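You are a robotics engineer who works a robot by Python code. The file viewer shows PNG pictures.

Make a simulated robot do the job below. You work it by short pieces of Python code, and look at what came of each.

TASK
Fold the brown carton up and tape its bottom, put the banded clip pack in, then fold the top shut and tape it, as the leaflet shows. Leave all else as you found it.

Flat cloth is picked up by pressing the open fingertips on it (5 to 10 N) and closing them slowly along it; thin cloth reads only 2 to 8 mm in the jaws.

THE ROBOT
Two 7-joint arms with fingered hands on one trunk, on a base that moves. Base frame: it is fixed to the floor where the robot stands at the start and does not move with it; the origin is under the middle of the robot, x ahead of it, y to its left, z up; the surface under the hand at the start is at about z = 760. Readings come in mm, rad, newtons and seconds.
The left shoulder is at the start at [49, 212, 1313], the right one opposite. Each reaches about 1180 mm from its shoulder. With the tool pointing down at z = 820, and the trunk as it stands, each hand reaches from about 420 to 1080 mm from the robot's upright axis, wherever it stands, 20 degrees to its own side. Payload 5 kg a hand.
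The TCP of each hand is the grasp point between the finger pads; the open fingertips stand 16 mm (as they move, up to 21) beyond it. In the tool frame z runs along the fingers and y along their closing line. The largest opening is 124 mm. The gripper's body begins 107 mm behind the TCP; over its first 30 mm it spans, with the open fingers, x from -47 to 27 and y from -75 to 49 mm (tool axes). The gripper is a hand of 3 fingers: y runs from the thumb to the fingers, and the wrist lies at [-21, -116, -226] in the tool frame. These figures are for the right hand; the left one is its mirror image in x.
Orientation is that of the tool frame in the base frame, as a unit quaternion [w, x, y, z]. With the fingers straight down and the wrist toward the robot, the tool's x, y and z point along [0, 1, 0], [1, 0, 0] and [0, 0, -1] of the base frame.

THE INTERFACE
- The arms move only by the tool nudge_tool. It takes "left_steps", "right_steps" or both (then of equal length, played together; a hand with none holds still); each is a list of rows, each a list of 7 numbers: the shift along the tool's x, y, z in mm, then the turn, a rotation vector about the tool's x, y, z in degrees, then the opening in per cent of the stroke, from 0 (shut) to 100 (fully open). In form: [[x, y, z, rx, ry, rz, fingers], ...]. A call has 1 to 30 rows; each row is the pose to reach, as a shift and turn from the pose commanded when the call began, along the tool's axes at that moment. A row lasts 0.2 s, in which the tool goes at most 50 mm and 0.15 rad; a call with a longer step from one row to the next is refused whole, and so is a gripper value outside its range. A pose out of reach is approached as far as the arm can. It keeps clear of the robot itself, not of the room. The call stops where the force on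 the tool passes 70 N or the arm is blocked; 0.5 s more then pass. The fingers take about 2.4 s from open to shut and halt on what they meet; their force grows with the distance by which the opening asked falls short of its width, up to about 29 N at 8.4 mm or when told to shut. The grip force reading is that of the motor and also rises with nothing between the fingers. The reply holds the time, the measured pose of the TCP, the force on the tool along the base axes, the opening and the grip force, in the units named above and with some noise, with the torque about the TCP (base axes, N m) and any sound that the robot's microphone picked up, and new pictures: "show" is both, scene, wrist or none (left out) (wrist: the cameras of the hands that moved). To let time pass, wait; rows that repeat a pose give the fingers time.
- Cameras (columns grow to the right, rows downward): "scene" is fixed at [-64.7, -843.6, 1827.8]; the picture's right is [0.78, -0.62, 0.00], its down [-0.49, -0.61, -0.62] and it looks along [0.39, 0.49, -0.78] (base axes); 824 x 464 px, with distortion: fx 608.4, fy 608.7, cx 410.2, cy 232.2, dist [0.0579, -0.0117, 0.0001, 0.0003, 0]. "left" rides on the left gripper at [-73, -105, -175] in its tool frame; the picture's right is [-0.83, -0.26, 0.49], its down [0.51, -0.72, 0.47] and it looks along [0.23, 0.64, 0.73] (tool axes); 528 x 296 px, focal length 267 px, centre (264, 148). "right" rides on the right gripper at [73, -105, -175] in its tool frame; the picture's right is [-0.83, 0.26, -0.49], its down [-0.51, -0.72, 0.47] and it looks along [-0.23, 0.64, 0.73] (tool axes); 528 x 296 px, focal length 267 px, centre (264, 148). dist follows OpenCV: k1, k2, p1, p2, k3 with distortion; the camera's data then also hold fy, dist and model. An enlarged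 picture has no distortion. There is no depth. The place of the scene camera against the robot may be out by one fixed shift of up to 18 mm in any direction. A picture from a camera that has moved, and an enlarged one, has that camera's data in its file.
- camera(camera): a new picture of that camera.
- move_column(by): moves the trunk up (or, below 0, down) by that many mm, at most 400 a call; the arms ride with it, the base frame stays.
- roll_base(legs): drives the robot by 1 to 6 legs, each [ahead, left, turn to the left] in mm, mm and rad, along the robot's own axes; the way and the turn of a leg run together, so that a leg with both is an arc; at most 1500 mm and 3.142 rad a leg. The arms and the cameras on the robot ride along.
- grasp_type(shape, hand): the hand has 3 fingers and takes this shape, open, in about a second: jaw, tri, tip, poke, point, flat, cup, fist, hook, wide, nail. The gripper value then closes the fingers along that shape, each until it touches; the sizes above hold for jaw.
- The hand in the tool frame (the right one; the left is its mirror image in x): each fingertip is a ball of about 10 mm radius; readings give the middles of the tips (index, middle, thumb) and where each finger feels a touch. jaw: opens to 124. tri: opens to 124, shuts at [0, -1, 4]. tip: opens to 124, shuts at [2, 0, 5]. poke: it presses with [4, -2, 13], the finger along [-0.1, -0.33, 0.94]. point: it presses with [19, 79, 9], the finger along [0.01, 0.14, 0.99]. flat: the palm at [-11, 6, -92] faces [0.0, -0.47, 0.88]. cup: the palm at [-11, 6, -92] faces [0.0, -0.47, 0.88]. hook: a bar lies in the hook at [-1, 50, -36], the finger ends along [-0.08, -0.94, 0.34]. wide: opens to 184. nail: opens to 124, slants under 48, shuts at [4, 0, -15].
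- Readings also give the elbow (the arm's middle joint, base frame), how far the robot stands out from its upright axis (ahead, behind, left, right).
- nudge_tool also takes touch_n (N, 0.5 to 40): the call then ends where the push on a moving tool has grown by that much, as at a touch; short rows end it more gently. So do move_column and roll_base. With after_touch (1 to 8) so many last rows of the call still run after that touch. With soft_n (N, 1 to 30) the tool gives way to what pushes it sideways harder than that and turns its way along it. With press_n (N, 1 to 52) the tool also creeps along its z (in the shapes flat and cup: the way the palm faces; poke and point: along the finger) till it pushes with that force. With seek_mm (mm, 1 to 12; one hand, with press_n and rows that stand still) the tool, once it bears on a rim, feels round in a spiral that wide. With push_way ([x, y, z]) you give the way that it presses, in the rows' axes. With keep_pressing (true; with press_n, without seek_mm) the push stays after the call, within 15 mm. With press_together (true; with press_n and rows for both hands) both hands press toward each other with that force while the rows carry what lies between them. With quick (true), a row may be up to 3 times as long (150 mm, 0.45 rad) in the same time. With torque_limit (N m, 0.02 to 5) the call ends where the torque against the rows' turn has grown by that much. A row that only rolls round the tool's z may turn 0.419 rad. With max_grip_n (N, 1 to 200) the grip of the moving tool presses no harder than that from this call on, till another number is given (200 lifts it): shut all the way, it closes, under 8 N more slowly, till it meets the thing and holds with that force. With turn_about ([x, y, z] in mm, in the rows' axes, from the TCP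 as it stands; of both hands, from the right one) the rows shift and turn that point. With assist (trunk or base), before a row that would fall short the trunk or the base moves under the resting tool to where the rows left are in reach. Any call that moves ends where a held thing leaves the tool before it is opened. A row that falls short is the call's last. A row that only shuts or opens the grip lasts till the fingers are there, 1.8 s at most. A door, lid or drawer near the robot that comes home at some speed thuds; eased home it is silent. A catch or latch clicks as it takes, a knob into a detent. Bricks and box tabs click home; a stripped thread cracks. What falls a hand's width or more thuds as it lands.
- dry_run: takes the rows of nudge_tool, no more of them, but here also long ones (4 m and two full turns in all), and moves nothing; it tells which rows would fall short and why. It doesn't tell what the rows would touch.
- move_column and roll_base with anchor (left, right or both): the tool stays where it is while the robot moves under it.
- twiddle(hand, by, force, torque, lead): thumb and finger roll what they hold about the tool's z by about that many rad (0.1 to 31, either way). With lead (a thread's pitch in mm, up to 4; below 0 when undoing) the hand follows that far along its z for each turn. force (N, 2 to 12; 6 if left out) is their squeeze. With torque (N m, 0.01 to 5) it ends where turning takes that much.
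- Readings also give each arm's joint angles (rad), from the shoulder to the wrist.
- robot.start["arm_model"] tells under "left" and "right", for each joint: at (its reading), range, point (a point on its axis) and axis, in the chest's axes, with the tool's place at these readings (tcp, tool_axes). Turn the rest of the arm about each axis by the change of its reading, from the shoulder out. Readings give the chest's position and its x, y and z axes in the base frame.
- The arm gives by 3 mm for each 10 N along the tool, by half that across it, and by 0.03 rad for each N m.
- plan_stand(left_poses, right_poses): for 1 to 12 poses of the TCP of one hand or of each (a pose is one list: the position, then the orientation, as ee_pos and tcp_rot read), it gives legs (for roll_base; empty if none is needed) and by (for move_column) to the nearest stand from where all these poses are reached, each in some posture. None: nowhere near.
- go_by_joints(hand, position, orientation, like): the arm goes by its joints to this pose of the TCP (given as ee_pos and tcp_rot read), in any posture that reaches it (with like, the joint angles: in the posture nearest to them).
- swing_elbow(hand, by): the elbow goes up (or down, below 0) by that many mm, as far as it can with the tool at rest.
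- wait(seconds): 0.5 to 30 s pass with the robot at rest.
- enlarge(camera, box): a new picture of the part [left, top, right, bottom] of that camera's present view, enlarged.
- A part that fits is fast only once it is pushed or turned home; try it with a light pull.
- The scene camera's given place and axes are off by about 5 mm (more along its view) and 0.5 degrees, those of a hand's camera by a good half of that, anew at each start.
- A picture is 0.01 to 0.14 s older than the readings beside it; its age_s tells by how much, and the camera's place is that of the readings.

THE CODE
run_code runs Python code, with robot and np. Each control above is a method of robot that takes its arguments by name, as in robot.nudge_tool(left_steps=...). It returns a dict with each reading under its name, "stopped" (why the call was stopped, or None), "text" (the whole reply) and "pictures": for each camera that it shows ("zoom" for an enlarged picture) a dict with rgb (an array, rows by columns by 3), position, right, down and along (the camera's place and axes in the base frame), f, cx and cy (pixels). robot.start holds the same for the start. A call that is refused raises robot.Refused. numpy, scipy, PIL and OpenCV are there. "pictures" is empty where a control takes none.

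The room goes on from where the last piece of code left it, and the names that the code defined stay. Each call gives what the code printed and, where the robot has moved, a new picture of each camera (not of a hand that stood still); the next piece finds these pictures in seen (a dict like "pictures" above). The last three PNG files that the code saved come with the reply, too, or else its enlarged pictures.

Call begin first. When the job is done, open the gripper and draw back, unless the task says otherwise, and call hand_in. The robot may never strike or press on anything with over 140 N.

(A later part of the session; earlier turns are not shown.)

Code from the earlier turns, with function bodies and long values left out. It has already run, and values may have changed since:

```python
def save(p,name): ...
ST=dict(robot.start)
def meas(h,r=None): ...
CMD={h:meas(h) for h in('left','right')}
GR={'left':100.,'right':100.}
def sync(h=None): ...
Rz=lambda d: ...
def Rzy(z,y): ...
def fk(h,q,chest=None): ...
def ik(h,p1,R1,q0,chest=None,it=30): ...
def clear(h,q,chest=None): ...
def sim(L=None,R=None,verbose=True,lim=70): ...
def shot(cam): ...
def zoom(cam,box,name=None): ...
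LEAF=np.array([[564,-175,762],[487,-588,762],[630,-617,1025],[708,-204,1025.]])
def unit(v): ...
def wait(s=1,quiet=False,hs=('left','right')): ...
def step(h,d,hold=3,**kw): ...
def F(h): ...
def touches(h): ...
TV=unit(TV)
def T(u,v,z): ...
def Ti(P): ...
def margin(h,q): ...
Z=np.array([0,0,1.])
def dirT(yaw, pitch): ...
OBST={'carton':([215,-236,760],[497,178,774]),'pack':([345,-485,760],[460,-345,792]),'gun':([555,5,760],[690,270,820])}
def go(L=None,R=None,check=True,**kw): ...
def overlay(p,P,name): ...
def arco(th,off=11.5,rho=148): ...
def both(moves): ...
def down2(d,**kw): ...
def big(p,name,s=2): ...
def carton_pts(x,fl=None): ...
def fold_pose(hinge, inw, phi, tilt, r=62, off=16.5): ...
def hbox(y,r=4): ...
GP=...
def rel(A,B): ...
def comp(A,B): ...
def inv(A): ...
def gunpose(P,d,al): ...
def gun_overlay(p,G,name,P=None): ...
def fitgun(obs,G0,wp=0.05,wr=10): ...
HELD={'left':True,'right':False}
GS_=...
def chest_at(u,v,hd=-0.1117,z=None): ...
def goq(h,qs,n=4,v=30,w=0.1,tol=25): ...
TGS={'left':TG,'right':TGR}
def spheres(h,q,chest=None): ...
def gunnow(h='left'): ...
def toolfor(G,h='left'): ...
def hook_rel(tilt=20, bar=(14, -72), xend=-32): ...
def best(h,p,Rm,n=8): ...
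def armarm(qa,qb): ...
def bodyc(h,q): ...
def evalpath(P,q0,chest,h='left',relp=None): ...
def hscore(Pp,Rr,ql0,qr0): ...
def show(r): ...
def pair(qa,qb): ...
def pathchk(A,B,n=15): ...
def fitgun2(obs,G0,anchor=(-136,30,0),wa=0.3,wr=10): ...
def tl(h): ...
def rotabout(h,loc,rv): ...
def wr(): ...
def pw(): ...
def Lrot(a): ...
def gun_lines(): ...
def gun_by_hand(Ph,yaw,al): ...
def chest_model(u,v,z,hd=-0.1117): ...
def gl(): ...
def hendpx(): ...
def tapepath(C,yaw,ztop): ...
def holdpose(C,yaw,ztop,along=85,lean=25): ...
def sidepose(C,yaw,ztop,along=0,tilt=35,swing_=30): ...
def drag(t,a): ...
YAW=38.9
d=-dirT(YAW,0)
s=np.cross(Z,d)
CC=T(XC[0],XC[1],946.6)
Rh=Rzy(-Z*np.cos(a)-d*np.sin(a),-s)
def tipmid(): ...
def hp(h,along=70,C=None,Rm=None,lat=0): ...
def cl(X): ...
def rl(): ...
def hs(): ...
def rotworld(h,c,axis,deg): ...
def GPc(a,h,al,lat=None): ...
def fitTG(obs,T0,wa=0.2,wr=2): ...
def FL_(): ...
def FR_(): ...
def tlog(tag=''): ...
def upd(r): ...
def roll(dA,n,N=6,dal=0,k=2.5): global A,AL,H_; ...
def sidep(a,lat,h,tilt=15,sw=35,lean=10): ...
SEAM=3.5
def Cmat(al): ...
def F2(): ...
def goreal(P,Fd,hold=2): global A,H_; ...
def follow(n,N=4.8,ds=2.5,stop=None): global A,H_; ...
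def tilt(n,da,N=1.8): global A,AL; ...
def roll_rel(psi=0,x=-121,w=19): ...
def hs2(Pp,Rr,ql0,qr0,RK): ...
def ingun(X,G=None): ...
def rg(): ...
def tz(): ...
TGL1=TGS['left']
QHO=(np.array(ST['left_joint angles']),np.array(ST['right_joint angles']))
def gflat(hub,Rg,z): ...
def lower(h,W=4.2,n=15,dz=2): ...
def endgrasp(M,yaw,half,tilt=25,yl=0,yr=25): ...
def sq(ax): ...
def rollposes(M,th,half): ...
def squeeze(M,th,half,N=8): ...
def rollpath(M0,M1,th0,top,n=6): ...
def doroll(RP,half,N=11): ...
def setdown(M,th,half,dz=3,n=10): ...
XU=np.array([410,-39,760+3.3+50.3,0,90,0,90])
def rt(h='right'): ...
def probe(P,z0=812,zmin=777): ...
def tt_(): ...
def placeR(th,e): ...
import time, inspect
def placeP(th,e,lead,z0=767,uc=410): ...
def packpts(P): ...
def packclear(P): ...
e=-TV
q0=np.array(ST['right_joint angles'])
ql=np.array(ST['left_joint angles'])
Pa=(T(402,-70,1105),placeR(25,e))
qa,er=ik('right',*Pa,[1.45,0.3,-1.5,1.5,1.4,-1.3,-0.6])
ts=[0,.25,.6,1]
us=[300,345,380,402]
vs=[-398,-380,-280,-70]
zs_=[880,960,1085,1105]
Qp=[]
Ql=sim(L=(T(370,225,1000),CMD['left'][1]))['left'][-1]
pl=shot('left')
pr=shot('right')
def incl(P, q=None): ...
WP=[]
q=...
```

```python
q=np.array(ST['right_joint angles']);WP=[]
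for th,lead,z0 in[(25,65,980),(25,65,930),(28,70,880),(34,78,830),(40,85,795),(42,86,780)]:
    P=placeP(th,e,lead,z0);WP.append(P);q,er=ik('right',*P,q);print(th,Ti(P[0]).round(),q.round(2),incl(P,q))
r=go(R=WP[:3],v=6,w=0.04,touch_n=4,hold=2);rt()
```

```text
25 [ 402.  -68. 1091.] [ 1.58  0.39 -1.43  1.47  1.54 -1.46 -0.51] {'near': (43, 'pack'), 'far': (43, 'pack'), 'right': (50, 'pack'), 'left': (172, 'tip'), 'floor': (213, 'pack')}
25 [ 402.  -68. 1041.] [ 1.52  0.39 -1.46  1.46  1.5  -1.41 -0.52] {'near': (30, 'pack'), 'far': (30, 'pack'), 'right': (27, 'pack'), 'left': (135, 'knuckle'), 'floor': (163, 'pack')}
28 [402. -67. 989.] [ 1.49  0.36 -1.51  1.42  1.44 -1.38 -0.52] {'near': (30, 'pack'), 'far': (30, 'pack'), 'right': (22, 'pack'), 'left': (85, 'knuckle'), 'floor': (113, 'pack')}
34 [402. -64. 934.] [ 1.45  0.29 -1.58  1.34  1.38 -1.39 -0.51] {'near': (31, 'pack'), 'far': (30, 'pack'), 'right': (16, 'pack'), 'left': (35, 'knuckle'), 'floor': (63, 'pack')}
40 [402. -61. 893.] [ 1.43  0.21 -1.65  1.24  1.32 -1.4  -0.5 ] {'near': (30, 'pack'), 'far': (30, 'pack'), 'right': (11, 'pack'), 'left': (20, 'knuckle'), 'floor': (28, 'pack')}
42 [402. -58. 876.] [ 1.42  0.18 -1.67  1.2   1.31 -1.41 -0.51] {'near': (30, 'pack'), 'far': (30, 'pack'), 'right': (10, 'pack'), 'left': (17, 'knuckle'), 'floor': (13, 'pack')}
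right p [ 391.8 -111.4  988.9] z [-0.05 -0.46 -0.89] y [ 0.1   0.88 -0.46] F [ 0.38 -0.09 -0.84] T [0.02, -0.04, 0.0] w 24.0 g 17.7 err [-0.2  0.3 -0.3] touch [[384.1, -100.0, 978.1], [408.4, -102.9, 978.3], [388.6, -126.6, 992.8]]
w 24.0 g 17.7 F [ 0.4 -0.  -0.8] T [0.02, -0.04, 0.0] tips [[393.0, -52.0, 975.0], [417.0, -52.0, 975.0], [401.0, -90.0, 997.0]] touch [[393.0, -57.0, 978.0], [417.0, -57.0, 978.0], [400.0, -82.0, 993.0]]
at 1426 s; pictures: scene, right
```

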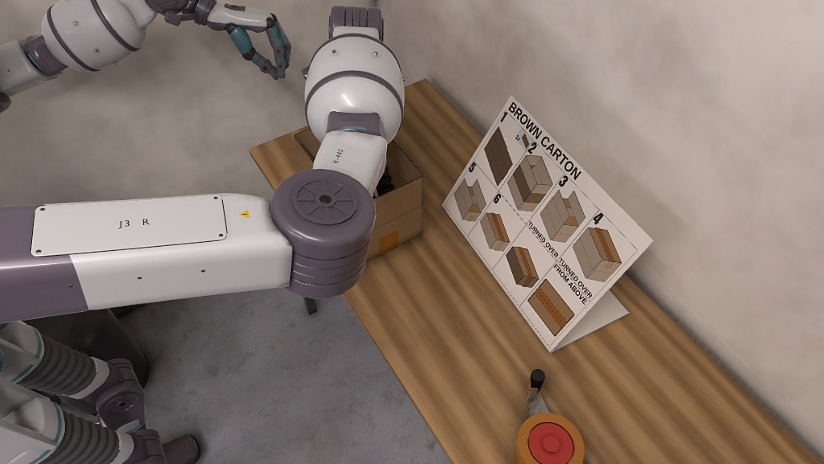

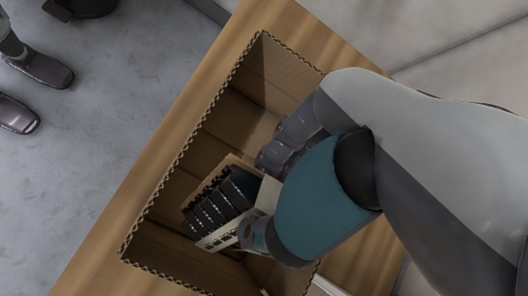

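```python
r=go(R=WP[3:],v=5,w=0.03,touch_n=4,hold=2);rt()
if not r['stopped']:
    for i in range(10):
        r=step('right',[0,0,-2],hold=3);print(Ti(meas('right')[0]).round(1),Ti(F('right')).round(1),ST['right_wrist_torque'],ST['right_width'])
        if F('right')[2]>-0.2 or r['stopped']: break
pl=shot('left');save(pl,'l.png')
```

```text
right p [ 392.8 -102.2  875.7] z [-0.07 -0.66 -0.74] y [ 0.08  0.74 -0.67] F [ 0.16 -0.01 -1.33] T [0.02, -0.02, -0.03] w 23.9 g 17.8 err [-0.2  0.4 -0.2] touch [[386.0, -95.0, 863.0], [408.6, -96.8, 862.5], [391.0, -115.8, 883.9]]
w 23.9 g 17.8 F [ 0.2  0.  -1.3] T [0.02, -0.02, -0.03] tips [[393.0, -47.0, 859.0], [417.0, -46.0, 858.0], [401.0, -78.0, 890.0]] touch [[394.0, -51.0, 863.0], [417.0, -51.0, 862.0], [401.0, -71.0, 884.0]]
[401.7 -57.8 874.9] [-0.  -0.  -0.3] [0.05, 0.01, 0.0] 24.2
[402.8 -57.6 874.1] [ 0.2 -0.  -0.9] [0.07, -0.02, 0.01] 24.2
[401.5 -58.2 871.5] [-0.3  0.4 -1.1] [0.01, -0.01, 0.03] 24.2
[402.7 -57.4 867.8] [-0.1 -0.4 -0.5] [0.02, 0.02, -0.01] 24.2
[402.3 -57.7 866.9] [ 0.1  0.1 -0.8] [0.04, -0.01, -0.04] 24.2
[400.5 -57.7 865.3] [ 0.3 -0.  -0.7] [0.05, 0.02, -0.02] 24.2
[401.2 -58.1 862.6] [-0.3  0.  -0.3] [0.02, 0.0, 0.02] 24.2
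[401.1 -57.2 860.3] [-0.1  0.5  0.8] [-0.03, 0.03, -0.01] 24.2
at 1439 s; pictures: scene, right, l.png
```

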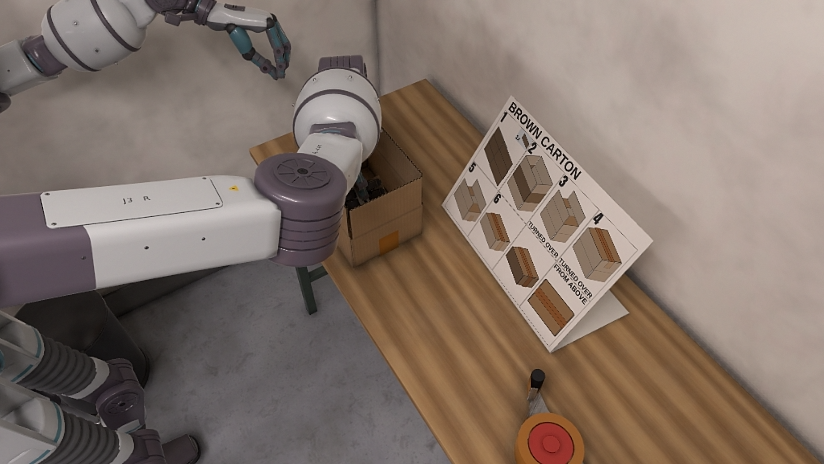

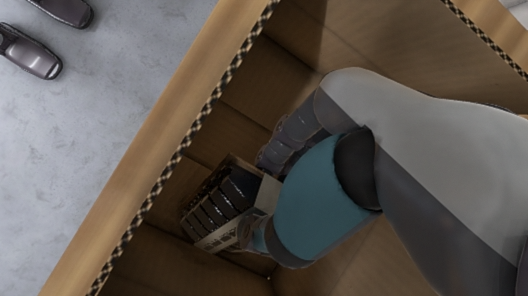

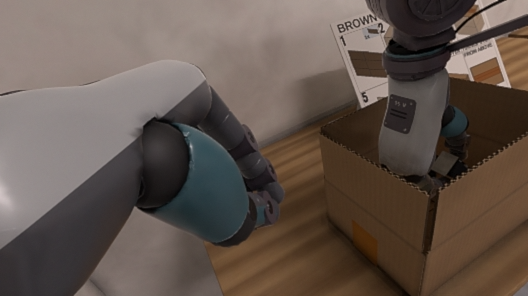

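```python
p0=CMD['right'][0].copy()
GR['right']=16.
r=go(R=(p0,None,24),hold=4,quiet=True);print(r['stopped']);rt();sync('right')
p0=CMD['right'][0].copy();Rm=placeR(42,e)
W=[(p0+[0,0,-3*i],Rm,24+3*i) for i in range(1,8)]
r=go(R=W,hold=2,quiet=True);print(r['stopped'],ST.get('heard'));rt()
```

```text
None
w 27.9 g 0.1 F [0.  0.4 0.3] T [-0.05, 0.01, -0.04] tips [[393.0, -43.0, 842.0], [417.0, -44.0, 841.0], [400.0, -79.0, 874.0]] touch [[392.0, -51.0, 847.0], None, None]
None None
w 53.0 g 0.1 F [-0.   0.1 -0.4] T [-0.01, -0.03, -0.06] tips [[394.0, -34.0, 811.0], [417.0, -34.0, 811.0], [402.0, -91.0, 862.0]] touch []
at 1443 s; pictures: scene, right
```

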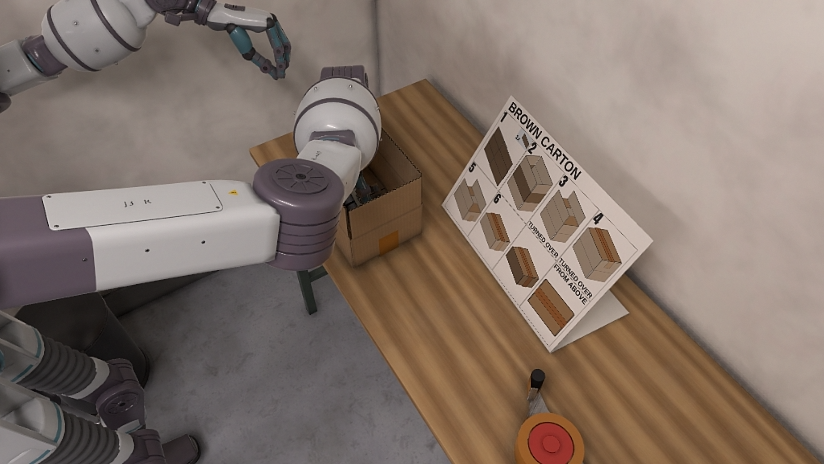

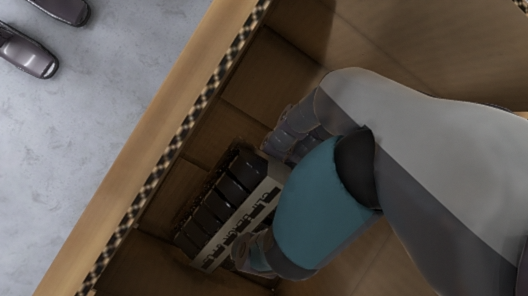

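```python
p0=CMD['right'][0].copy()
W=[(p0+[0,0,-1.5*i]-TV*0.3*i,placeR(42-0.6*i,e),45+4*i) for i in range(1,9)]
r=go(R=W,hold=3,quiet=True);print(r['stopped'],ST.get('heard'));rt()
z=zoom('right',[100,60,400,296],'z2.png')
```

```text
None None
w 96.8 g 0.0 F [ 0.1  0.1 -0.2] T [-0.03, -0.01, 0.02] tips [[394.0, -19.0, 788.0], [418.0, -18.0, 789.0], [402.0, -111.0, 860.0]] touch [[391.0, -19.0, 799.0], None, None]
at 1445 s; pictures: scene, right, z2.png
```

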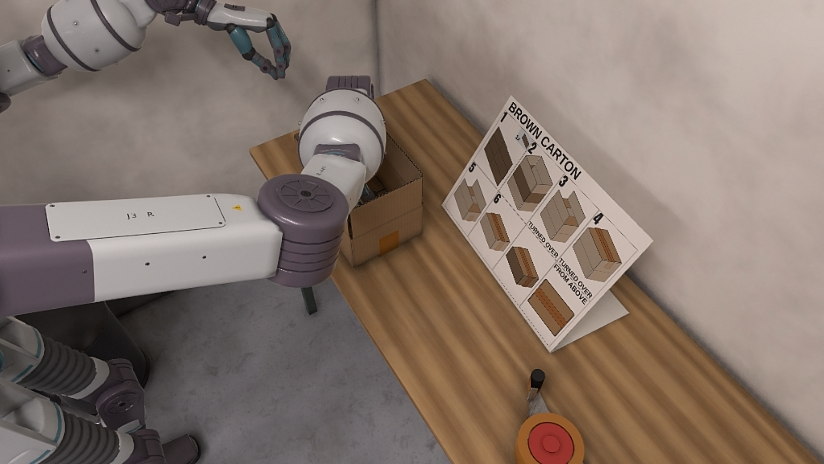

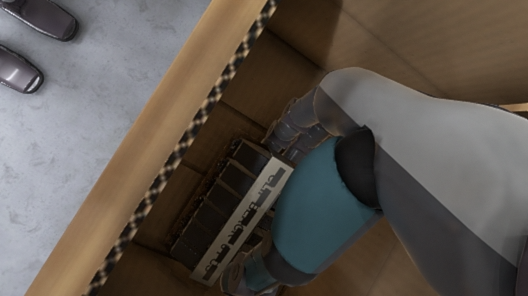

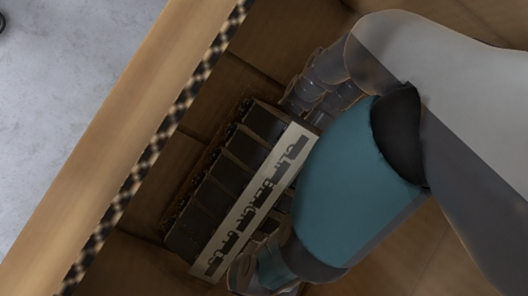

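```python
tipl=np.mean(np.array(ST['right_fingertips'])[:2],0)
W=[]
for th,v_,zz in[(32,-8,785),(27,4,784),(23,16,785)]:
    Rm=placeR(th,e);W.append((T(406,v_,zz)-Rm@tipl,Rm))
r=go(R=W,v=3,w=0.03,hold=4,quiet=True);print(r['stopped'],ST.get('heard'));rt()
z=zoom('right',[100,60,400,296],'z2.png')
```

```text
None None
w 96.8 g 0.1 F [ 0.2  0.1 -0. ] T [0.02, -0.01, 0.01] tips [[395.0, 15.0, 784.0], [420.0, 15.0, 784.0], [403.0, -92.0, 832.0]] touch []
at 1448 s; pictures: scene, right, z2.png
```

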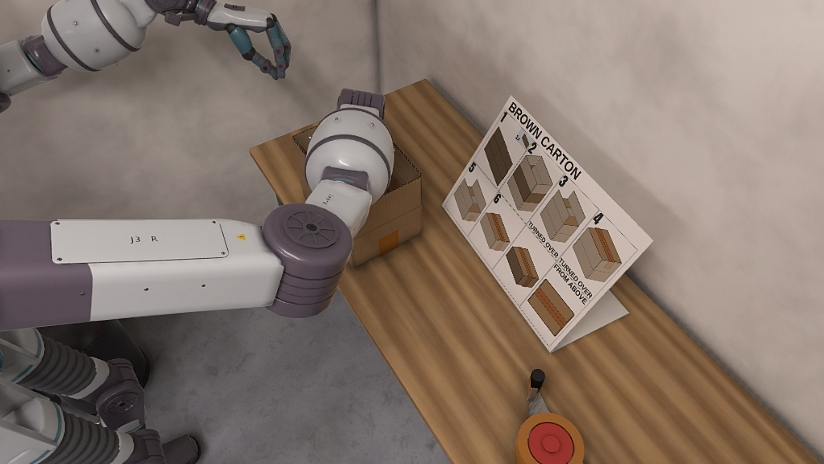

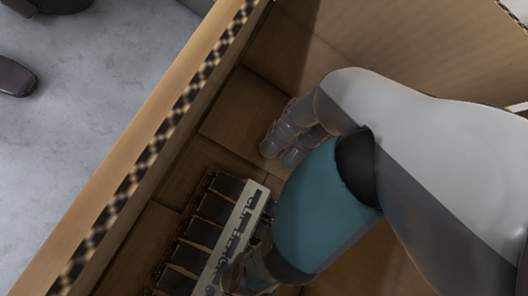

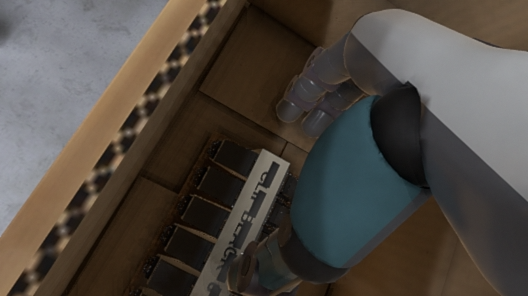

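```python
p0=CMD['right'][0].copy()
r=go(R=[(p0+[0,0,45],placeR(20,e)),(p0+[0,0,120],placeR(18,e),60),(p0+[0,0,230],placeR(15,e),30)],v=12,hold=1);print(ST.get('heard'))
print(GP,GS_)
print('CC',Ti(CC),'d',Ti(d),'s',Ti(s),SEAM,YAW)
```

```text
right p [ 395.4  -80.1 1042.2] z [-0.03 -0.26 -0.97] y [ 0.11  0.96 -0.26] F [-0.1 -0.3 -0.3] T [0.04, 0.03, 0.0] w 34.9 g 0.0 err [-0.2 -0.9 -0. ] touch None
None
{'rol': [0, 0, 25], 'rolb': [0, 0, -25], 'hub': [-116, 42, 30], 'hubb': [-116, 42, -29], 'teeth': [-16, 24.5, 24.5], 'teethb': [-16, 24.5, -25.5], 'hend': [-299, -16.1, 2], 'hfront': [-170, 6.9, 2], 'prear': [-199, 40.5, -28.7], 'ptop': [-88, 59, -28.7], 'prt': [-193, 43, -28.7], 'prb': [-183, -11, -28.7], 'face': [-116, 42, 25]} [('roller', [0, 0, 12], 18), ('roller', [0, 0, -12], 18), ('gplate', [-45, 30, 0], 30), ('roll', [-116, 42, 0], 60), ('gplate', [-185, 45, -25], 20), ('handle', [-240, -5, 2], 19), ('handle', [-288, -14, 2], 19)]
CC [437.515 -22.013 946.6  ] d [-0.778 -0.628  0.   ] s [ 0.628 -0.778  0.   ] 3.5 38.9
at 1453 s; pictures: scene, right
```

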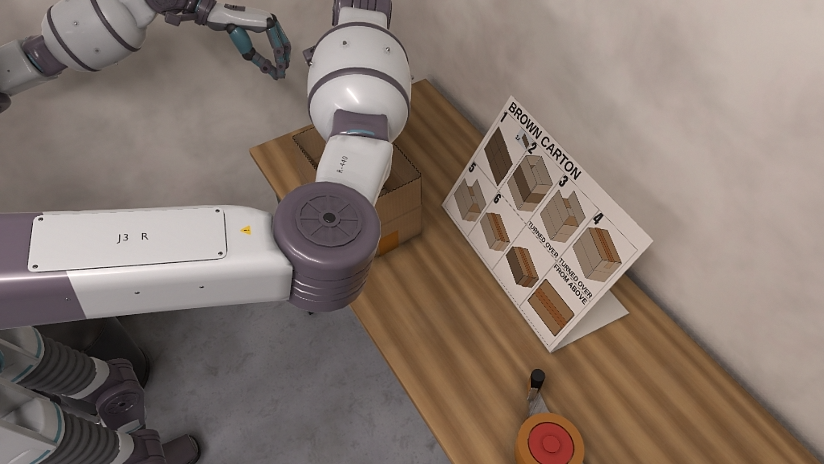

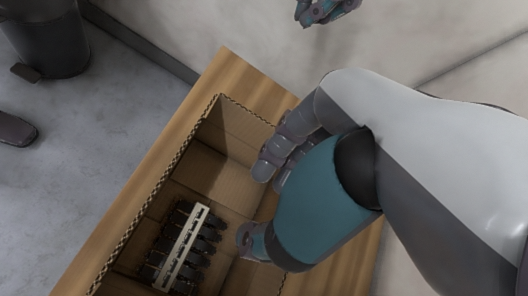

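```python
def foldW(x,side,yawh=0,phs=((-22,40),(0,40),(20,36),(45,28),(70,20),(90,14),(108,9),(122,5)),r=62):
    P=carton_pts(x)
    hs=[(P['n0']+P['n1'])/2,(P['n2']+P['n3'])/2];hs.sort(key=lambda c:Ti(c)[1])
    hinge=hs[0] if side=='right' else hs[1];inw=unit((hs[0]+hs[1])/2-hinge);W=[]
    for ph,tl in phs:
        p,Rm=fold_pose(hinge,inw,ph,tl,r=r);c=p+Rm[:,2]*5;Rm=Rz(yawh)@Rm;W.append((c-Rm[:,2]*5,Rm,0))
    return W
WL=foldW(XU,'left',25);WR=foldW(XU,'right',-15)
print([Ti(w[0]).round().tolist() for w in WL]);print([Ti(w[0]).round().tolist() for w in WR])
WL0=(WL[0][0]+[0,0,90],WL[0][1],0);WR0=(WR[0][0]+[0,0,110],WR[0][1],0)
Q=sim(L=[WL0]+WL,R=[WR0]+WR)
for i in (0,10,15,20,-1): print(Q['left'][i].round(2),Q['right'][i].round(2))
```

```text
[[409.0, 118.0, 921.0], [409.0, 95.0, 930.0], [409.0, 73.0, 930.0], [409.0, 47.0, 920.0], [409.0, 28.0, 901.0], [409.0, 20.0, 880.0], [410.0, 19.0, 861.0], [410.0, 22.0, 846.0]]
[[409.0, -196.0, 921.0], [409.0, -173.0, 930.0], [409.0, -151.0, 930.0], [409.0, -125.0, 920.0], [410.0, -106.0, 901.0], [410.0, -98.0, 880.0], [410.0, -97.0, 861.0], [410.0, -101.0, 846.0]]
left rows 25 err 0.0 q [ 0.67  0.5  -0.57  1.52  1.14 -1.15 -0.72] elbow [   9.  339. 1017.] {'carton': (-32, 'palm', 24)}
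right rows 25 err 0.0 q [ 1.15  0.59 -1.38  1.44  1.59 -0.76 -0.71] elbow [  23. -540. 1159.] {'table': (69, 'tip', 24), 'carton': (-32, 'palm', 24)}
arm-arm (-3, 'knuckle', 'knuckle', 24)
[ 0.29  0.74 -0.04  1.87  1.25 -0.93 -0.1 ] [ 1.44  0.47 -1.37  1.52  1.57 -1.22 -0.58]
[ 0.47  0.56 -0.14  1.59  1.75 -1.11 -1.13] [ 0.84  0.8  -0.83  1.55  2.24 -0.82 -1.33]
[ 0.44  0.5  -0.16  1.52  1.74 -1.08 -1.24] [ 0.77  0.71 -0.84  1.45  2.24 -0.82 -1.46]
[ 0.58  0.52 -0.42  1.6   1.35 -1.06 -0.85] [ 1.04  0.67 -1.2   1.51  1.83 -0.69 -0.95]
[ 0.67  0.5  -0.57  1.52  1.14 -1.15 -0.72] [ 1.15  0.59 -1.38  1.44  1.59 -0.76 -0.71]
at 1453 s; pictures: none, as the robot has not moved
```

```python
PHS=((-24,40),(0,40),(20,36),(45,30),(70,24),(90,20),(108,16),(122,14))
WL=foldW(XU,'left',20,PHS,57);WR=foldW(XU,'right',-10,PHS,57)
WL0=(WL[0][0]+[0,0,90],WL[0][1],0);WR0=(WR[0][0]+[0,0,110],WR[0][1],0)
Q=sim(L=[WL0]+WL,R=[WR0]+WR)
r=go(L=WL0,R=WR0,v=20,w=0.08,hold=3)
print(ST['left_joint angles'],ST['right_joint angles'],Ti(ST['right_elbow']).round())
```

```text
left rows 24 err 0.3 q [ 0.62  0.49 -0.49  1.48  1.33 -1.13 -0.95] elbow [  -6.  342. 1007.] {'carton': (-32, 'palm', 23)}
right rows 24 err 0.4 q [ 1.05  0.6  -1.24  1.39  1.8  -0.78 -1.03] elbow [  -1. -543. 1130.] {'table': (67, 'tip', 23), 'carton': (-32, 'palm', 23)}
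arm-arm (31, 'knuckle', 'knuckle', 22)
left p [ 419.7   73.7 1004.2] z [ 0.15 -0.62 -0.77] y [ 0.18 -0.75  0.64] F [-0.03 -0.23 -0.3 ] T [0.02, 0.01, -0.01] w 0.2 g 29.2 err [ 0.3  2.6 -0.9] touch None
right p [ 385.9 -241.9 1026.7] z [ 0.18  0.61 -0.77] y [0.21 0.74 0.64] F [-0.03 -0.32  0.32] T [0.01, 0.0, 0.02] w 0.0 g 18.2 err [ 0.8 -1.9  1.6] touch None
[0.522, 0.555, -0.14, 1.546, 1.789, -1.204, -1.166] [0.888, 0.778, -0.834, 1.503, 2.271, -0.935, -1.349] [ -14. -613. 1126.]
at 1457 s; pictures: scene, right, left
```

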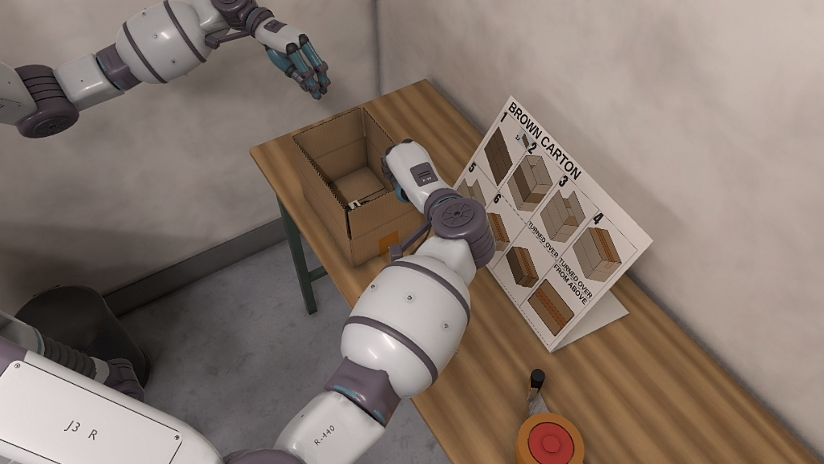

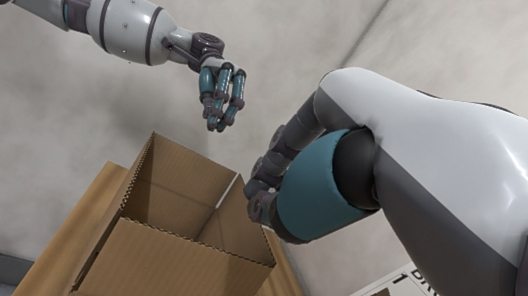

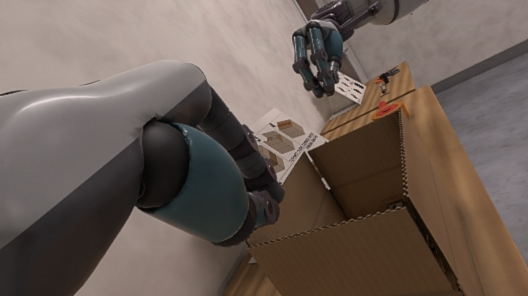

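```python
pl=shot('left');pr=shot('right');zs=zoom('scene',[270,95,450,280],'z1.png')
overlay(zs,carton_pts(XU),'o0.png')
overlay(pl,carton_pts(XU),'o1.png');overlay(pr,carton_pts(XU),'o2.png')
P=carton_pts(XU);print({k:Ti(v).round().tolist() for k,v in P.items() if k[0]=='n' or len(k)==2})
```

```text
{'n0': [326.0, -159.0, 864.0], 'f0': [326.0, -159.0, 763.0], 'n1': [494.0, -159.0, 864.0], 'f1': [494.0, -159.0, 763.0], 'n2': [494.0, 81.0, 864.0], 'f2': [494.0, 81.0, 763.0], 'n3': [326.0, 81.0, 864.0], 'f3': [326.0, 81.0, 763.0], 'nBsr0': [329.0, -159.0, 864.0], 'nBs0': [329.0, -159.0, 950.0], 'nBsr1': [491.0, -159.0, 864.0], 'nBs1': [491.0, -159.0, 950.0], 'nTlr0': [494.0, -155.0, 864.0], 'nTl0': [494.0, -155.0, 950.0], 'nTlr1': [494.0, 77.0, 864.0], 'nTl1': [494.0, 77.0, 950.0], 'nTsr0': [491.0, 81.0, 864.0], 'nTs0': [491.0, 81.0, 950.0], 'nTsr1': [329.0, 81.0, 864.0], 'nTs1': [329.0, 81.0, 950.0], 'nBlr0': [326.0, 77.0, 864.0], 'nBl0': [326.0, 77.0, 950.0], 'nBlr1': [326.0, -155.0, 864.0], 'nBl1': [326.0, -155.0, 950.0]}
at 1457 s; pictures: o0.png, o1.png, o2.png
```

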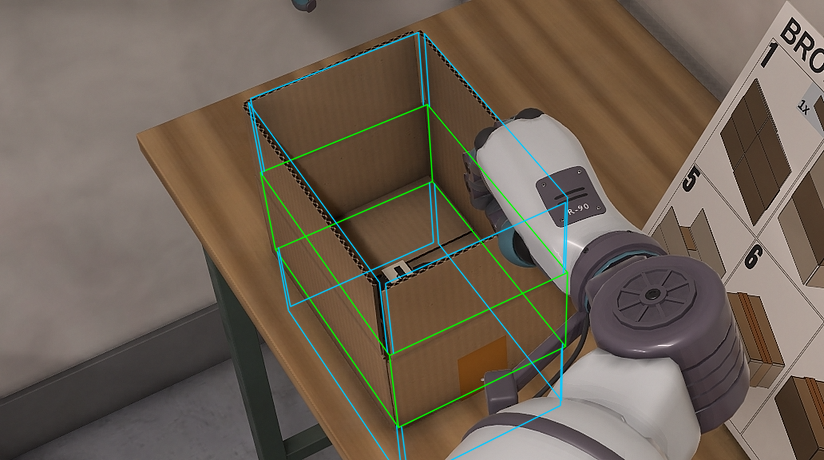

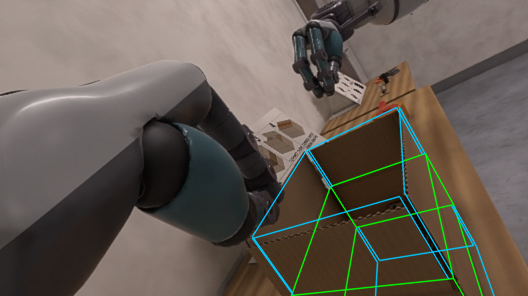

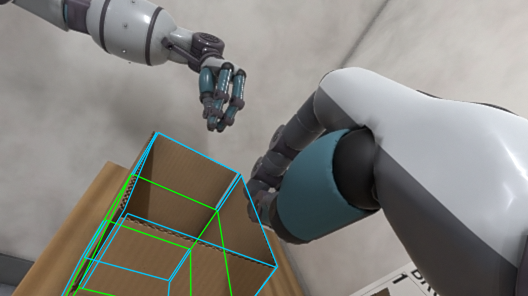

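```python
XU[0]-=2;XU[1]+=2
WL=foldW(XU,'left',20,PHS,57);WR=foldW(XU,'right',-10,PHS,57)
r=go(L=WL[0],R=WR[0],v=10,hold=2,touch_n=5,quiet=True)
def ff(tag=''): print(tag,'L',Ti(meas('left')[0]).round(),Ti(F('left')).round(1),'R',Ti(meas('right')[0]).round(),Ti(F('right')).round(1),ST.get('heard'))
ff()
for i in (1,2,3):
    if r['stopped']: break
    r=go(L=WL[i],R=WR[i],v=5,w=0.04,hold=2,quiet=True);ff(PHS[i])
    if max(np.linalg.norm(F('left')),np.linalg.norm(F('right')))>9: break
```

```text
L [406. 120. 916.] [0.2 0.2 0.1] R [ 408. -195.  917.] [-0.  -0.3 -0.1] None
(0, 40) L [407. 100. 925.] [ 0.   1.8 -0.4] R [ 407. -172.  926.] [ 0.6 -1.9 -0. ] None
(20, 36) L [406.  80. 926.] [ 0.3  4.5 -0.1] R [ 407. -153.  927.] [-0.3 -4.6  1.1] None
(45, 30) L [406.  56. 918.] [-0.1  3.2  1.8] R [ 409. -128.  918.] [ 0.2 -3.2  1.6] None
at 1467 s; pictures: scene, right, left
```

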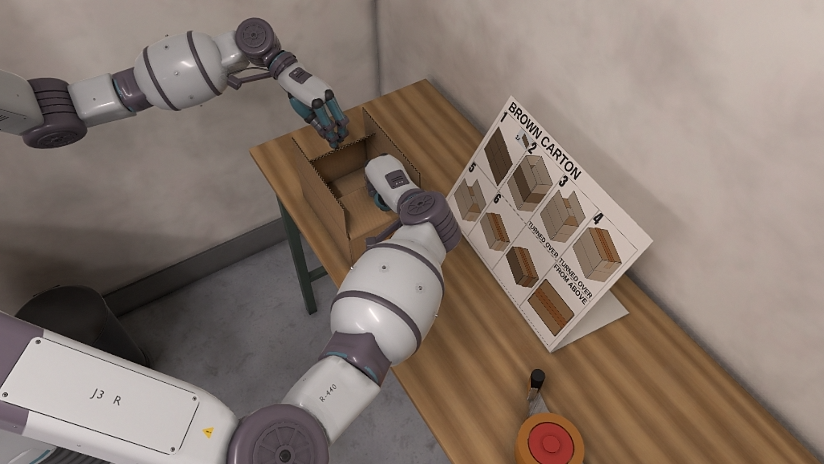

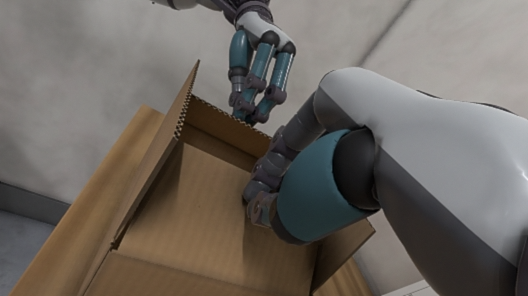

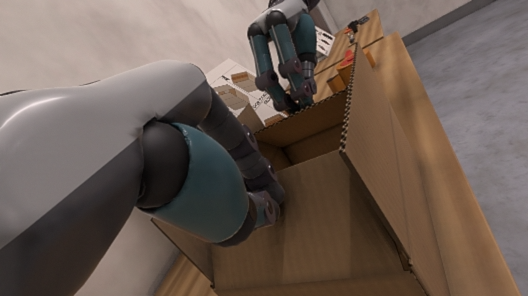

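```python
for i in (4,5,6,7):
    r=go(L=WL[i],R=WR[i],v=5,w=0.04,hold=2,quiet=True);ff(PHS[i])
    if r['stopped'] or max(np.linalg.norm(F('left')),np.linalg.norm(F('right')))>9: break
print(touches('left'),touches('right'))
```

```text
(70, 24) L [406.  36. 900.] [-0.6  2.2  2.6] R [ 408. -111.  902.] [ 1.  -2.5  2.4] None
(90, 20) L [407.  30. 882.] [0.2 1.9 3.6] R [ 408. -102.  882.] [ 0.9 -1.7  3.3] None
(108, 16) L [407.  29. 863.] [ 0.2 -0.   3.2] R [ 407. -101.  864.] [0.9 0.7 2.6] None
(122, 14) L [407.  30. 851.] [ 1.3 -0.4  4. ] R [ 408. -104.  852.] [-0.8  0.   3.7] None
None None
at 1472 s; pictures: scene, right, left
```

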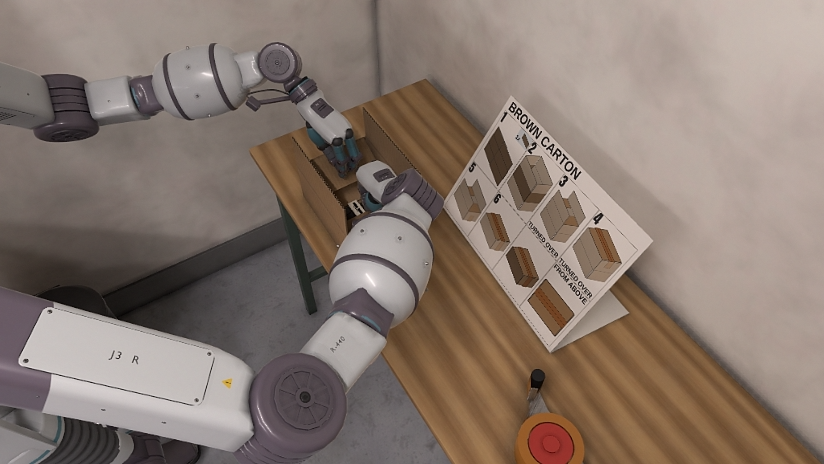

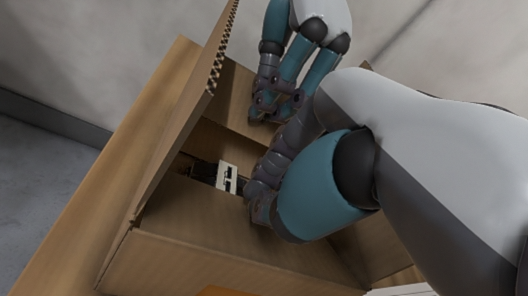

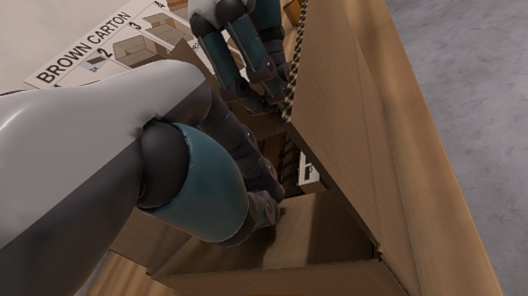

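```python
wait(1)
r=go(L=[WL[6],WL[5],(WL[4][0]+[0,0,10],WL[4][1]),(T(408,120,985),WL[3][1])],R=[WR[6],WR[5],(WR[4][0]+[0,0,10],WR[4][1]),(T(408,-215,985),WR[3][1])],v=12,w=0.06,hold=3,quiet=True);ff()
pl=shot('left');pr=shot('right');zs=zoom('scene',[270,95,450,280],'z1.png')
fl={'nBs':86,'nTs':86,'fBs':90,'fTs':90,'fTl':90,'fBl':90}
overlay(pl,carton_pts(XU,fl),'o1.png');overlay(pr,carton_pts(XU,fl),'o2.png')
```

```text
left p [407.3 -15.3 850.7] z [ 0.06 -0.23 -0.97] y [ 0.23 -0.94  0.24] F [-0.05 -0.85  3.51] T [0.03, 0.02, 0.02] w 0.2 g 29.1 err [-1.   0.9  2.4] touch None
right p [ 394.1 -148.6  852.1] z [ 0.07  0.23 -0.97] y [0.27 0.93 0.24] F [-0.78  0.66  3.27] T [0.03, 0.0, 0.0] w 0.0 g 17.5 err [ 0.4 -0.3  3.8] touch None
 L [407. 122. 986.] [ 0.2  0.2 -0.1] R [ 410. -216.  988.] [-0.5 -0.2  0. ] None
at 1478 s; pictures: scene, right, left, z1.png, o1.png, o2.png
```

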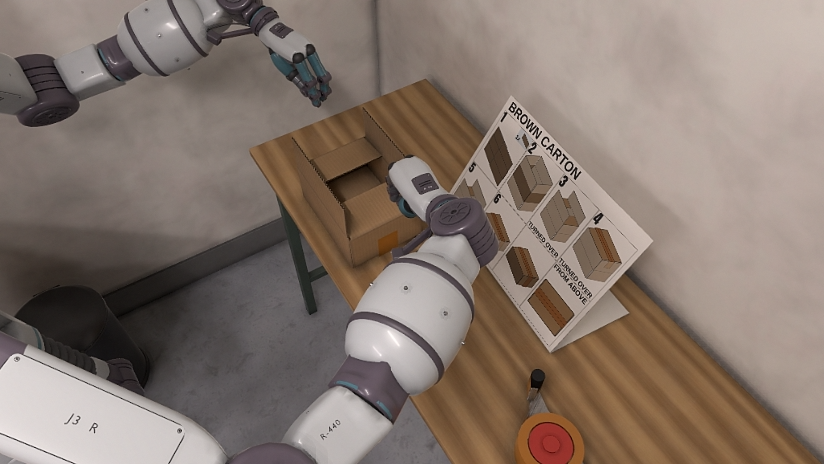

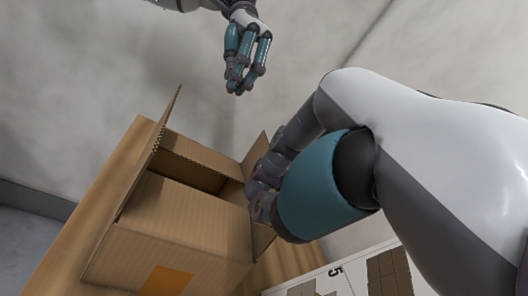

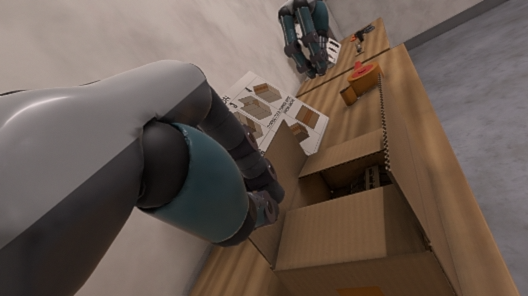

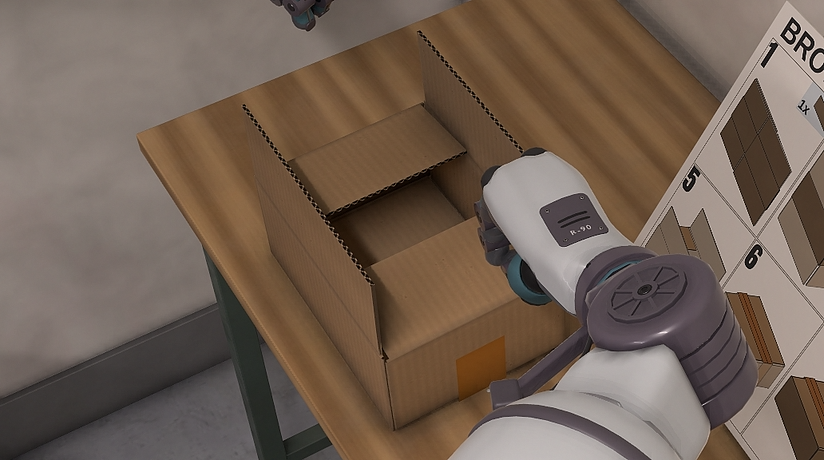

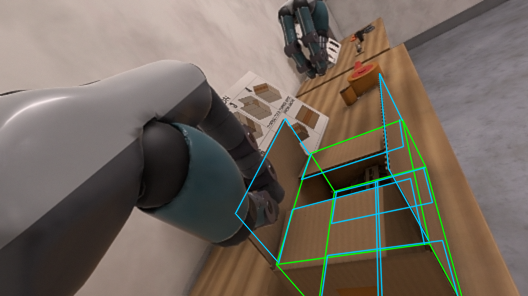

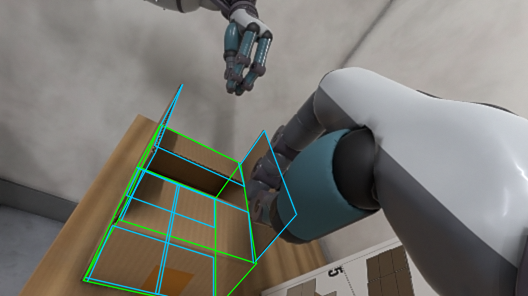

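```python
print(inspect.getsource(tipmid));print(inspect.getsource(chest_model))
print('Rh',Ti(Rh.T).round(2), 'in d,s,z', np.array([Rh.T@d,Rh.T@s,Rh.T@Z]).T.round(2))
print(TGL1[0].round(1),TGL1[1].round(2))
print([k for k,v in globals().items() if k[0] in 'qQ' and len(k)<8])
print(ST['chest position'],ST['robot x, y, heading'],LEAF if np.ndim(LEAF)<2 else Ti(np.array(LEAF)).round())
```

```text
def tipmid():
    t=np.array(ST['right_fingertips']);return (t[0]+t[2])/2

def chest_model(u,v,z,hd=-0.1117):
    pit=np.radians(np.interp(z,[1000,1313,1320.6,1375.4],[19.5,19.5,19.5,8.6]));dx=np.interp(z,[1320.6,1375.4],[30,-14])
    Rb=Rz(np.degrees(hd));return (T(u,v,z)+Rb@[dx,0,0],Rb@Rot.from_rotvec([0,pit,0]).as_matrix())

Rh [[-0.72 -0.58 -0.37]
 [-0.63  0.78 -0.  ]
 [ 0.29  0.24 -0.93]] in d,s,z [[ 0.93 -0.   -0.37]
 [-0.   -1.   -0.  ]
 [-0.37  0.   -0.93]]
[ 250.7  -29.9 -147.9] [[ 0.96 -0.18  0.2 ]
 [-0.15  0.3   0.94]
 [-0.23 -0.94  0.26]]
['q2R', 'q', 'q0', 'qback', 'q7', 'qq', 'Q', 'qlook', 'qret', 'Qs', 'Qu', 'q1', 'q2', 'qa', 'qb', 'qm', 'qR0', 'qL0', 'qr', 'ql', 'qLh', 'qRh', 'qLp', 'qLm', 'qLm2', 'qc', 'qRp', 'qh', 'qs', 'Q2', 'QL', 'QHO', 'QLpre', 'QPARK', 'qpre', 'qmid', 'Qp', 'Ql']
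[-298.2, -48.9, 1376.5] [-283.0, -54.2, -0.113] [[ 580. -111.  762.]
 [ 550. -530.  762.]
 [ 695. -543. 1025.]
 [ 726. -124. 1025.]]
at 1478 s; pictures: none, as the robot has not moved
```

```python
def setC(u,v,yaw,z=864):
    global CC,d,s,YAW
    CC=T(u,v,z);d=-dirT(yaw,0);s=np.cross(Z,d);YAW=yaw
def holdR(lean): a=np.radians(lean);return Rzy(-Z*np.cos(a)-d*np.sin(a),-s)
OB0=dict(OBST);OBST.clear();HELD['left']=True;TGS['left']=TGL1
def tapesim(chest,qL,qR):
    seq=[((-150,60,95),(70,40)),((-133,-40,95),(70,40)),((-120,18,85),(70,40)),((0,18,85),(70,40)),((40,18,60),None),((80,18,30),None),((120,18,15),'s'),((132,-55,15),'s'),((132,-55,57),'s')]
    for (a,h,al),rr in seq:
        P=toolfor(GPc(a,h,al,0));qL,e1=ik('left',*P,qL,chest,it=80)
        c=clear('left',qL,chest);msg=''
        if rr:
            PR=sidep(20,60,22,15,30,0) if rr=='s' else (CC+d*rr[0]+Z*20,holdR(rr[1]))
            qR,e2=ik('right',*PR,qR,chest,it=80)
            sb=spheres('right',qR,chest);m=min((round(np.linalg.norm(c1-c2)-r1-r2),n1,n2) for n1,c1,r1 in spheres('left',qL,chest) for n2,c2,r2 in sb)
            cr=clear('right',qR,chest)
            msg=f"R {qR.round(2)} e{e2:.0f} {m} { {k:(round(x[0]),x[1]) for k,x in cr.items() if x[0]<80} }"
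        print((a,h,al),qL.round(2),round(e1),'m',round(margin('left',qL),2),{k:(round(x[0]),x[1]) for k,x in c.items() if x[0]<80},msg)
setC(437,-22,39)
for zc in(1375,1320,1290):
    print(zc);tapesim(chest_model(-285,-76,zc),np.array(QHO[0] if np.ndim(QHO)==2 else QHO['left']),np.array([0.9,0.8,-0.9,1.7,1.9,-0.9,-1.0]))
HELD['left']=False;OBST.update(OB0)
```

```text
1375
(-150, 60, 95) [ 1.06  0.36 -0.54  0.84  2.53 -1.38  0.07] 0 m 0.34 {} R [ 0.91  0.59 -1.01  1.56  1.64 -0.98 -1.94] e0 (180, 'roller', 'tip') {}
(-133, -40, 95) [ 1.02  0.3  -0.55  0.67  2.52 -1.47 -0.09] 0 m 0.35 {'table': (46, 'roller')} R [ 0.91  0.59 -1.01  1.56  1.64 -0.98 -1.94] e0 (172, 'roller', 'tip') {}
(-120, 18, 85) [ 0.93  0.4  -0.58  1.07  2.44 -1.28 -0.04] 0 m 0.42 {} R [ 0.91  0.59 -1.01  1.56  1.64 -0.98 -1.94] e0 (148, 'roller', 'tip') {}
(0, 18, 85) [ 0.76  0.44 -0.6   1.45  2.4  -1.04  0.03] 0 m 0.47 {} R [ 0.91  0.59 -1.01  1.56  1.64 -0.98 -1.94] e0 (29, 'roller', 'tip') {}
(40, 18, 60) [ 0.71  0.51 -0.78  1.75  2.05 -0.83 -0.05] 0 m 0.77 {} 
(80, 18, 30) [ 0.73  0.53 -1.09  1.91  1.38 -0.61  0.08] 0 m 0.6 {} 
(120, 18, 15) [ 0.67  0.47 -1.18  1.94  0.89 -0.63  0.23] 0 m 0.58 {} R [ 1.12  0.37 -1.02  1.    1.84 -1.26 -1.41] e0 (75, 'roller', 'tip') {}
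(132, -55, 15) [ 0.63  0.45 -1.24  1.81  0.91 -0.51  0.14] 0 m 0.7 {'table': (31, 'roller')} R [ 1.12  0.37 -1.02  1.    1.84 -1.26 -1.41] e0 (108, 'roller', 'tip') {}
(132, -55, 57) [ 0.73  0.54 -1.08  1.8   2.09 -0.56 -0.22] 0 m 0.71 {'table': (31, 'roller')} R [ 1.12  0.37 -1.02  1.    1.84 -1.26 -1.41] e0 (45, 'knuckle', 'fore') {}
1320
(-150, 60, 95) [ 1.17  0.44 -0.49  1.14  2.51 -1.24  0.22] 0 m 0.35 {} R [ 1.09  0.65 -0.97  1.76  1.58 -1.01 -1.77] e0 (180, 'roller', 'tip') {}
(-133, -40, 95) [ 1.08  0.4  -0.5   1.06  2.5  -1.3   0.08] 0 m 0.36 {'table': (46, 'roller')} R [ 1.09  0.65 -0.97  1.76  1.58 -1.01 -1.77] e0 (172, 'roller', 'tip') {}
(-120, 18, 85) [ 1.06  0.47 -0.53  1.33  2.41 -1.17  0.1 ] 0 m 0.45 {} R [ 1.09  0.65 -0.97  1.76  1.58 -1.01 -1.77] e0 (148, 'roller', 'tip') {}
(0, 18, 85) [ 0.92  0.5  -0.57  1.65  2.35 -0.94  0.17] 0 m 0.52 {} R [ 1.09  0.65 -0.97  1.76  1.58 -1.01 -1.77] e0 (29, 'roller', 'tip') {}
(40, 18, 60) [ 0.91  0.57 -0.78  1.93  1.96 -0.76  0.14] 0 m 0.58 {} 
(80, 18, 30) [ 0.94  0.57 -1.09  2.09  1.21 -0.65  0.33] 0 m 0.42 {} 
(120, 18, 15) [ 0.86  0.49 -1.18  2.11  0.76 -0.74  0.42] 0 m 0.4 {} R [ 1.27  0.47 -0.98  1.28  1.8  -1.25 -1.23] e0 (75, 'roller', 'tip') {}
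(132, -55, 15) [ 0.8   0.48 -1.23  2.    0.74 -0.62  0.34] 0 m 0.52 {'table': (31, 'roller')} R [ 1.27  0.47 -0.98  1.28  1.8  -1.25 -1.23] e0 (108, 'roller', 'tip') {}
(132, -55, 57) [ 0.96  0.61 -1.12  1.99  1.94 -0.46  0.02] 0 m 0.52 {'table': (31, 'roller')} R [ 1.27  0.47 -0.98  1.28  1.8  -1.25 -1.23] e0 (63, 'knuckle', 'fore') {}
1290
(-150, 60, 95) [ 1.19  0.45 -0.48  1.18  2.5  -1.21  0.26] 0 m 0.36 {} R [ 1.12  0.66 -0.96  1.79  1.59 -1.03 -1.73] e0 (180, 'roller', 'tip') {}
(-133, -40, 95) [ 1.09  0.41 -0.49  1.11  2.5  -1.27  0.13] 0 m 0.37 {'table': (46, 'roller')} R [ 1.12  0.66 -0.96  1.79  1.59 -1.03 -1.73] e0 (172, 'roller', 'tip') {}
(-120, 18, 85) [ 1.08  0.48 -0.52  1.36  2.41 -1.15  0.16] 0 m 0.46 {} R [ 1.12  0.66 -0.96  1.79  1.59 -1.03 -1.73] e0 (148, 'roller', 'tip') {}
(0, 18, 85) [ 0.95  0.51 -0.56  1.68  2.34 -0.92  0.23] 0 m 0.53 {} R [ 1.12  0.66 -0.96  1.79  1.59 -1.03 -1.73] e0 (29, 'roller', 'tip') {}
(40, 18, 60) [ 0.95  0.58 -0.78  1.96  1.95 -0.75  0.21] 0 m 0.55 {} 
(80, 18, 30) [ 0.99  0.58 -1.09  2.13  1.2  -0.67  0.4 ] 0 m 0.39 {} 
(120, 18, 15) [ 0.91  0.5  -1.19  2.15  0.76 -0.77  0.48] 0 m 0.36 {} R [ 1.3   0.48 -0.98  1.31  1.81 -1.27 -1.18] e0 (75, 'roller', 'tip') {}
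(132, -55, 15) [ 0.85  0.49 -1.24  2.05  0.72 -0.66  0.41] 0 m 0.46 {'table': (31, 'roller')} R [ 1.3   0.48 -0.98  1.31  1.81 -1.27 -1.18] e0 (108, 'roller', 'tip') {}
(132, -55, 57) [ 1.    0.62 -1.12  2.03  1.89 -0.45  0.12] 0 m 0.48 {'table': (31, 'roller')} R [ 1.3   0.48 -0.98  1.31  1.81 -1.27 -1.18] e0 (65, 'knuckle', 'fore') {}
at 1478 s; pictures: none, as the robot has not moved
```

```python
def eg(t,half,z=828):
    M=T(408+(437-408)*t,-37+(-22+37)*t,z);return endgrasp(M,90-51*t,half,28,yl=-15+30*t,yr=25+10*t)
a,b=eg(0,165)
WL=[(a[0]+[0,0,110],a[1]),a]+[eg(t,139)[0] for t in np.linspace(0,1,9)]
WR=[(b[0]+[0,0,110],b[1]),b]+[eg(t,139)[1] for t in np.linspace(0,1,9)]
OBST.pop('carton',None)
Q=sim(L=WL,R=WR,lim=90)
for i in (4,10,15,20,-1): print(Q['left'][i].round(2),Q['right'][i].round(2))
```

```text
left rows 26 err 0.3 q [ 1.04  0.27 -0.52  0.67  1.24 -1.26 -0.56] elbow [ 139.  225. 1107.] {'table': (47, 'tip', 20)}
right rows 26 err 0.3 q [ 0.36  0.46 -0.82  1.94 -0.3  -1.12  1.5 ] elbow [-206. -465.  950.] {'table': (48, 'tip', 15)}
arm-arm (215, 'fore', 'cam', 25)
[ 0.49  0.62 -0.23  1.67  1.41 -1.04 -0.51] [ 0.98  0.89 -1.1   1.63  1.95 -0.58 -0.69]
[ 0.45  0.6  -0.24  1.76  1.01 -1.07  0.23] [ 1.12  0.93 -1.35  1.76  1.14 -0.45  0.61]
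[ 0.39  0.54 -0.28  1.59  1.02 -0.92  0.06] [ 1.03  0.85 -1.42  1.59  1.16 -0.29  0.51]
[ 0.63  0.48 -0.38  1.32  1.16 -1.06 -0.14] [ 0.64  0.75 -0.99  1.8   0.33 -0.62  1.15]
[ 1.04  0.27 -0.52  0.67  1.24 -1.26 -0.56] [ 0.36  0.46 -0.82  1.94 -0.3  -1.12  1.5 ]
at 1478 s; pictures: none, as the robot has not moved
```

```python
r=go(L=WL[:2],R=WR[:2],v=15,w=0.08,hold=2,quiet=True);ff()
half=150
while half>134 and not r['stopped']:
    a,b=eg(0,half);r=go(L=a,R=b,v=4,hold=2,quiet=True);sl,sr=sq(TV);print(half,round(sl,1),round(sr,1))
    if min(sl,sr)>4.5 or max(sl,sr)>9: break
    half-=2 if max(sl,sr)<2 else 1
ff()
```

```text
L [408. 129. 829.] [-0.  -0.3 -0.1] R [ 406. -204.  829.] [-0.  -0.1  0.1] None
150 0.3 -0.3
148 -0.4 -0.0
146 -0.1 -0.1
144 -0.0 -0.3
142 0.4 0.6
140 4.5 5.0
 L [408. 107. 829.] [ 0.4  4.5 -0.3] R [ 409. -181.  830.] [ 0.3 -5.   0.5] None
at 1487 s; pictures: scene, right, left
```

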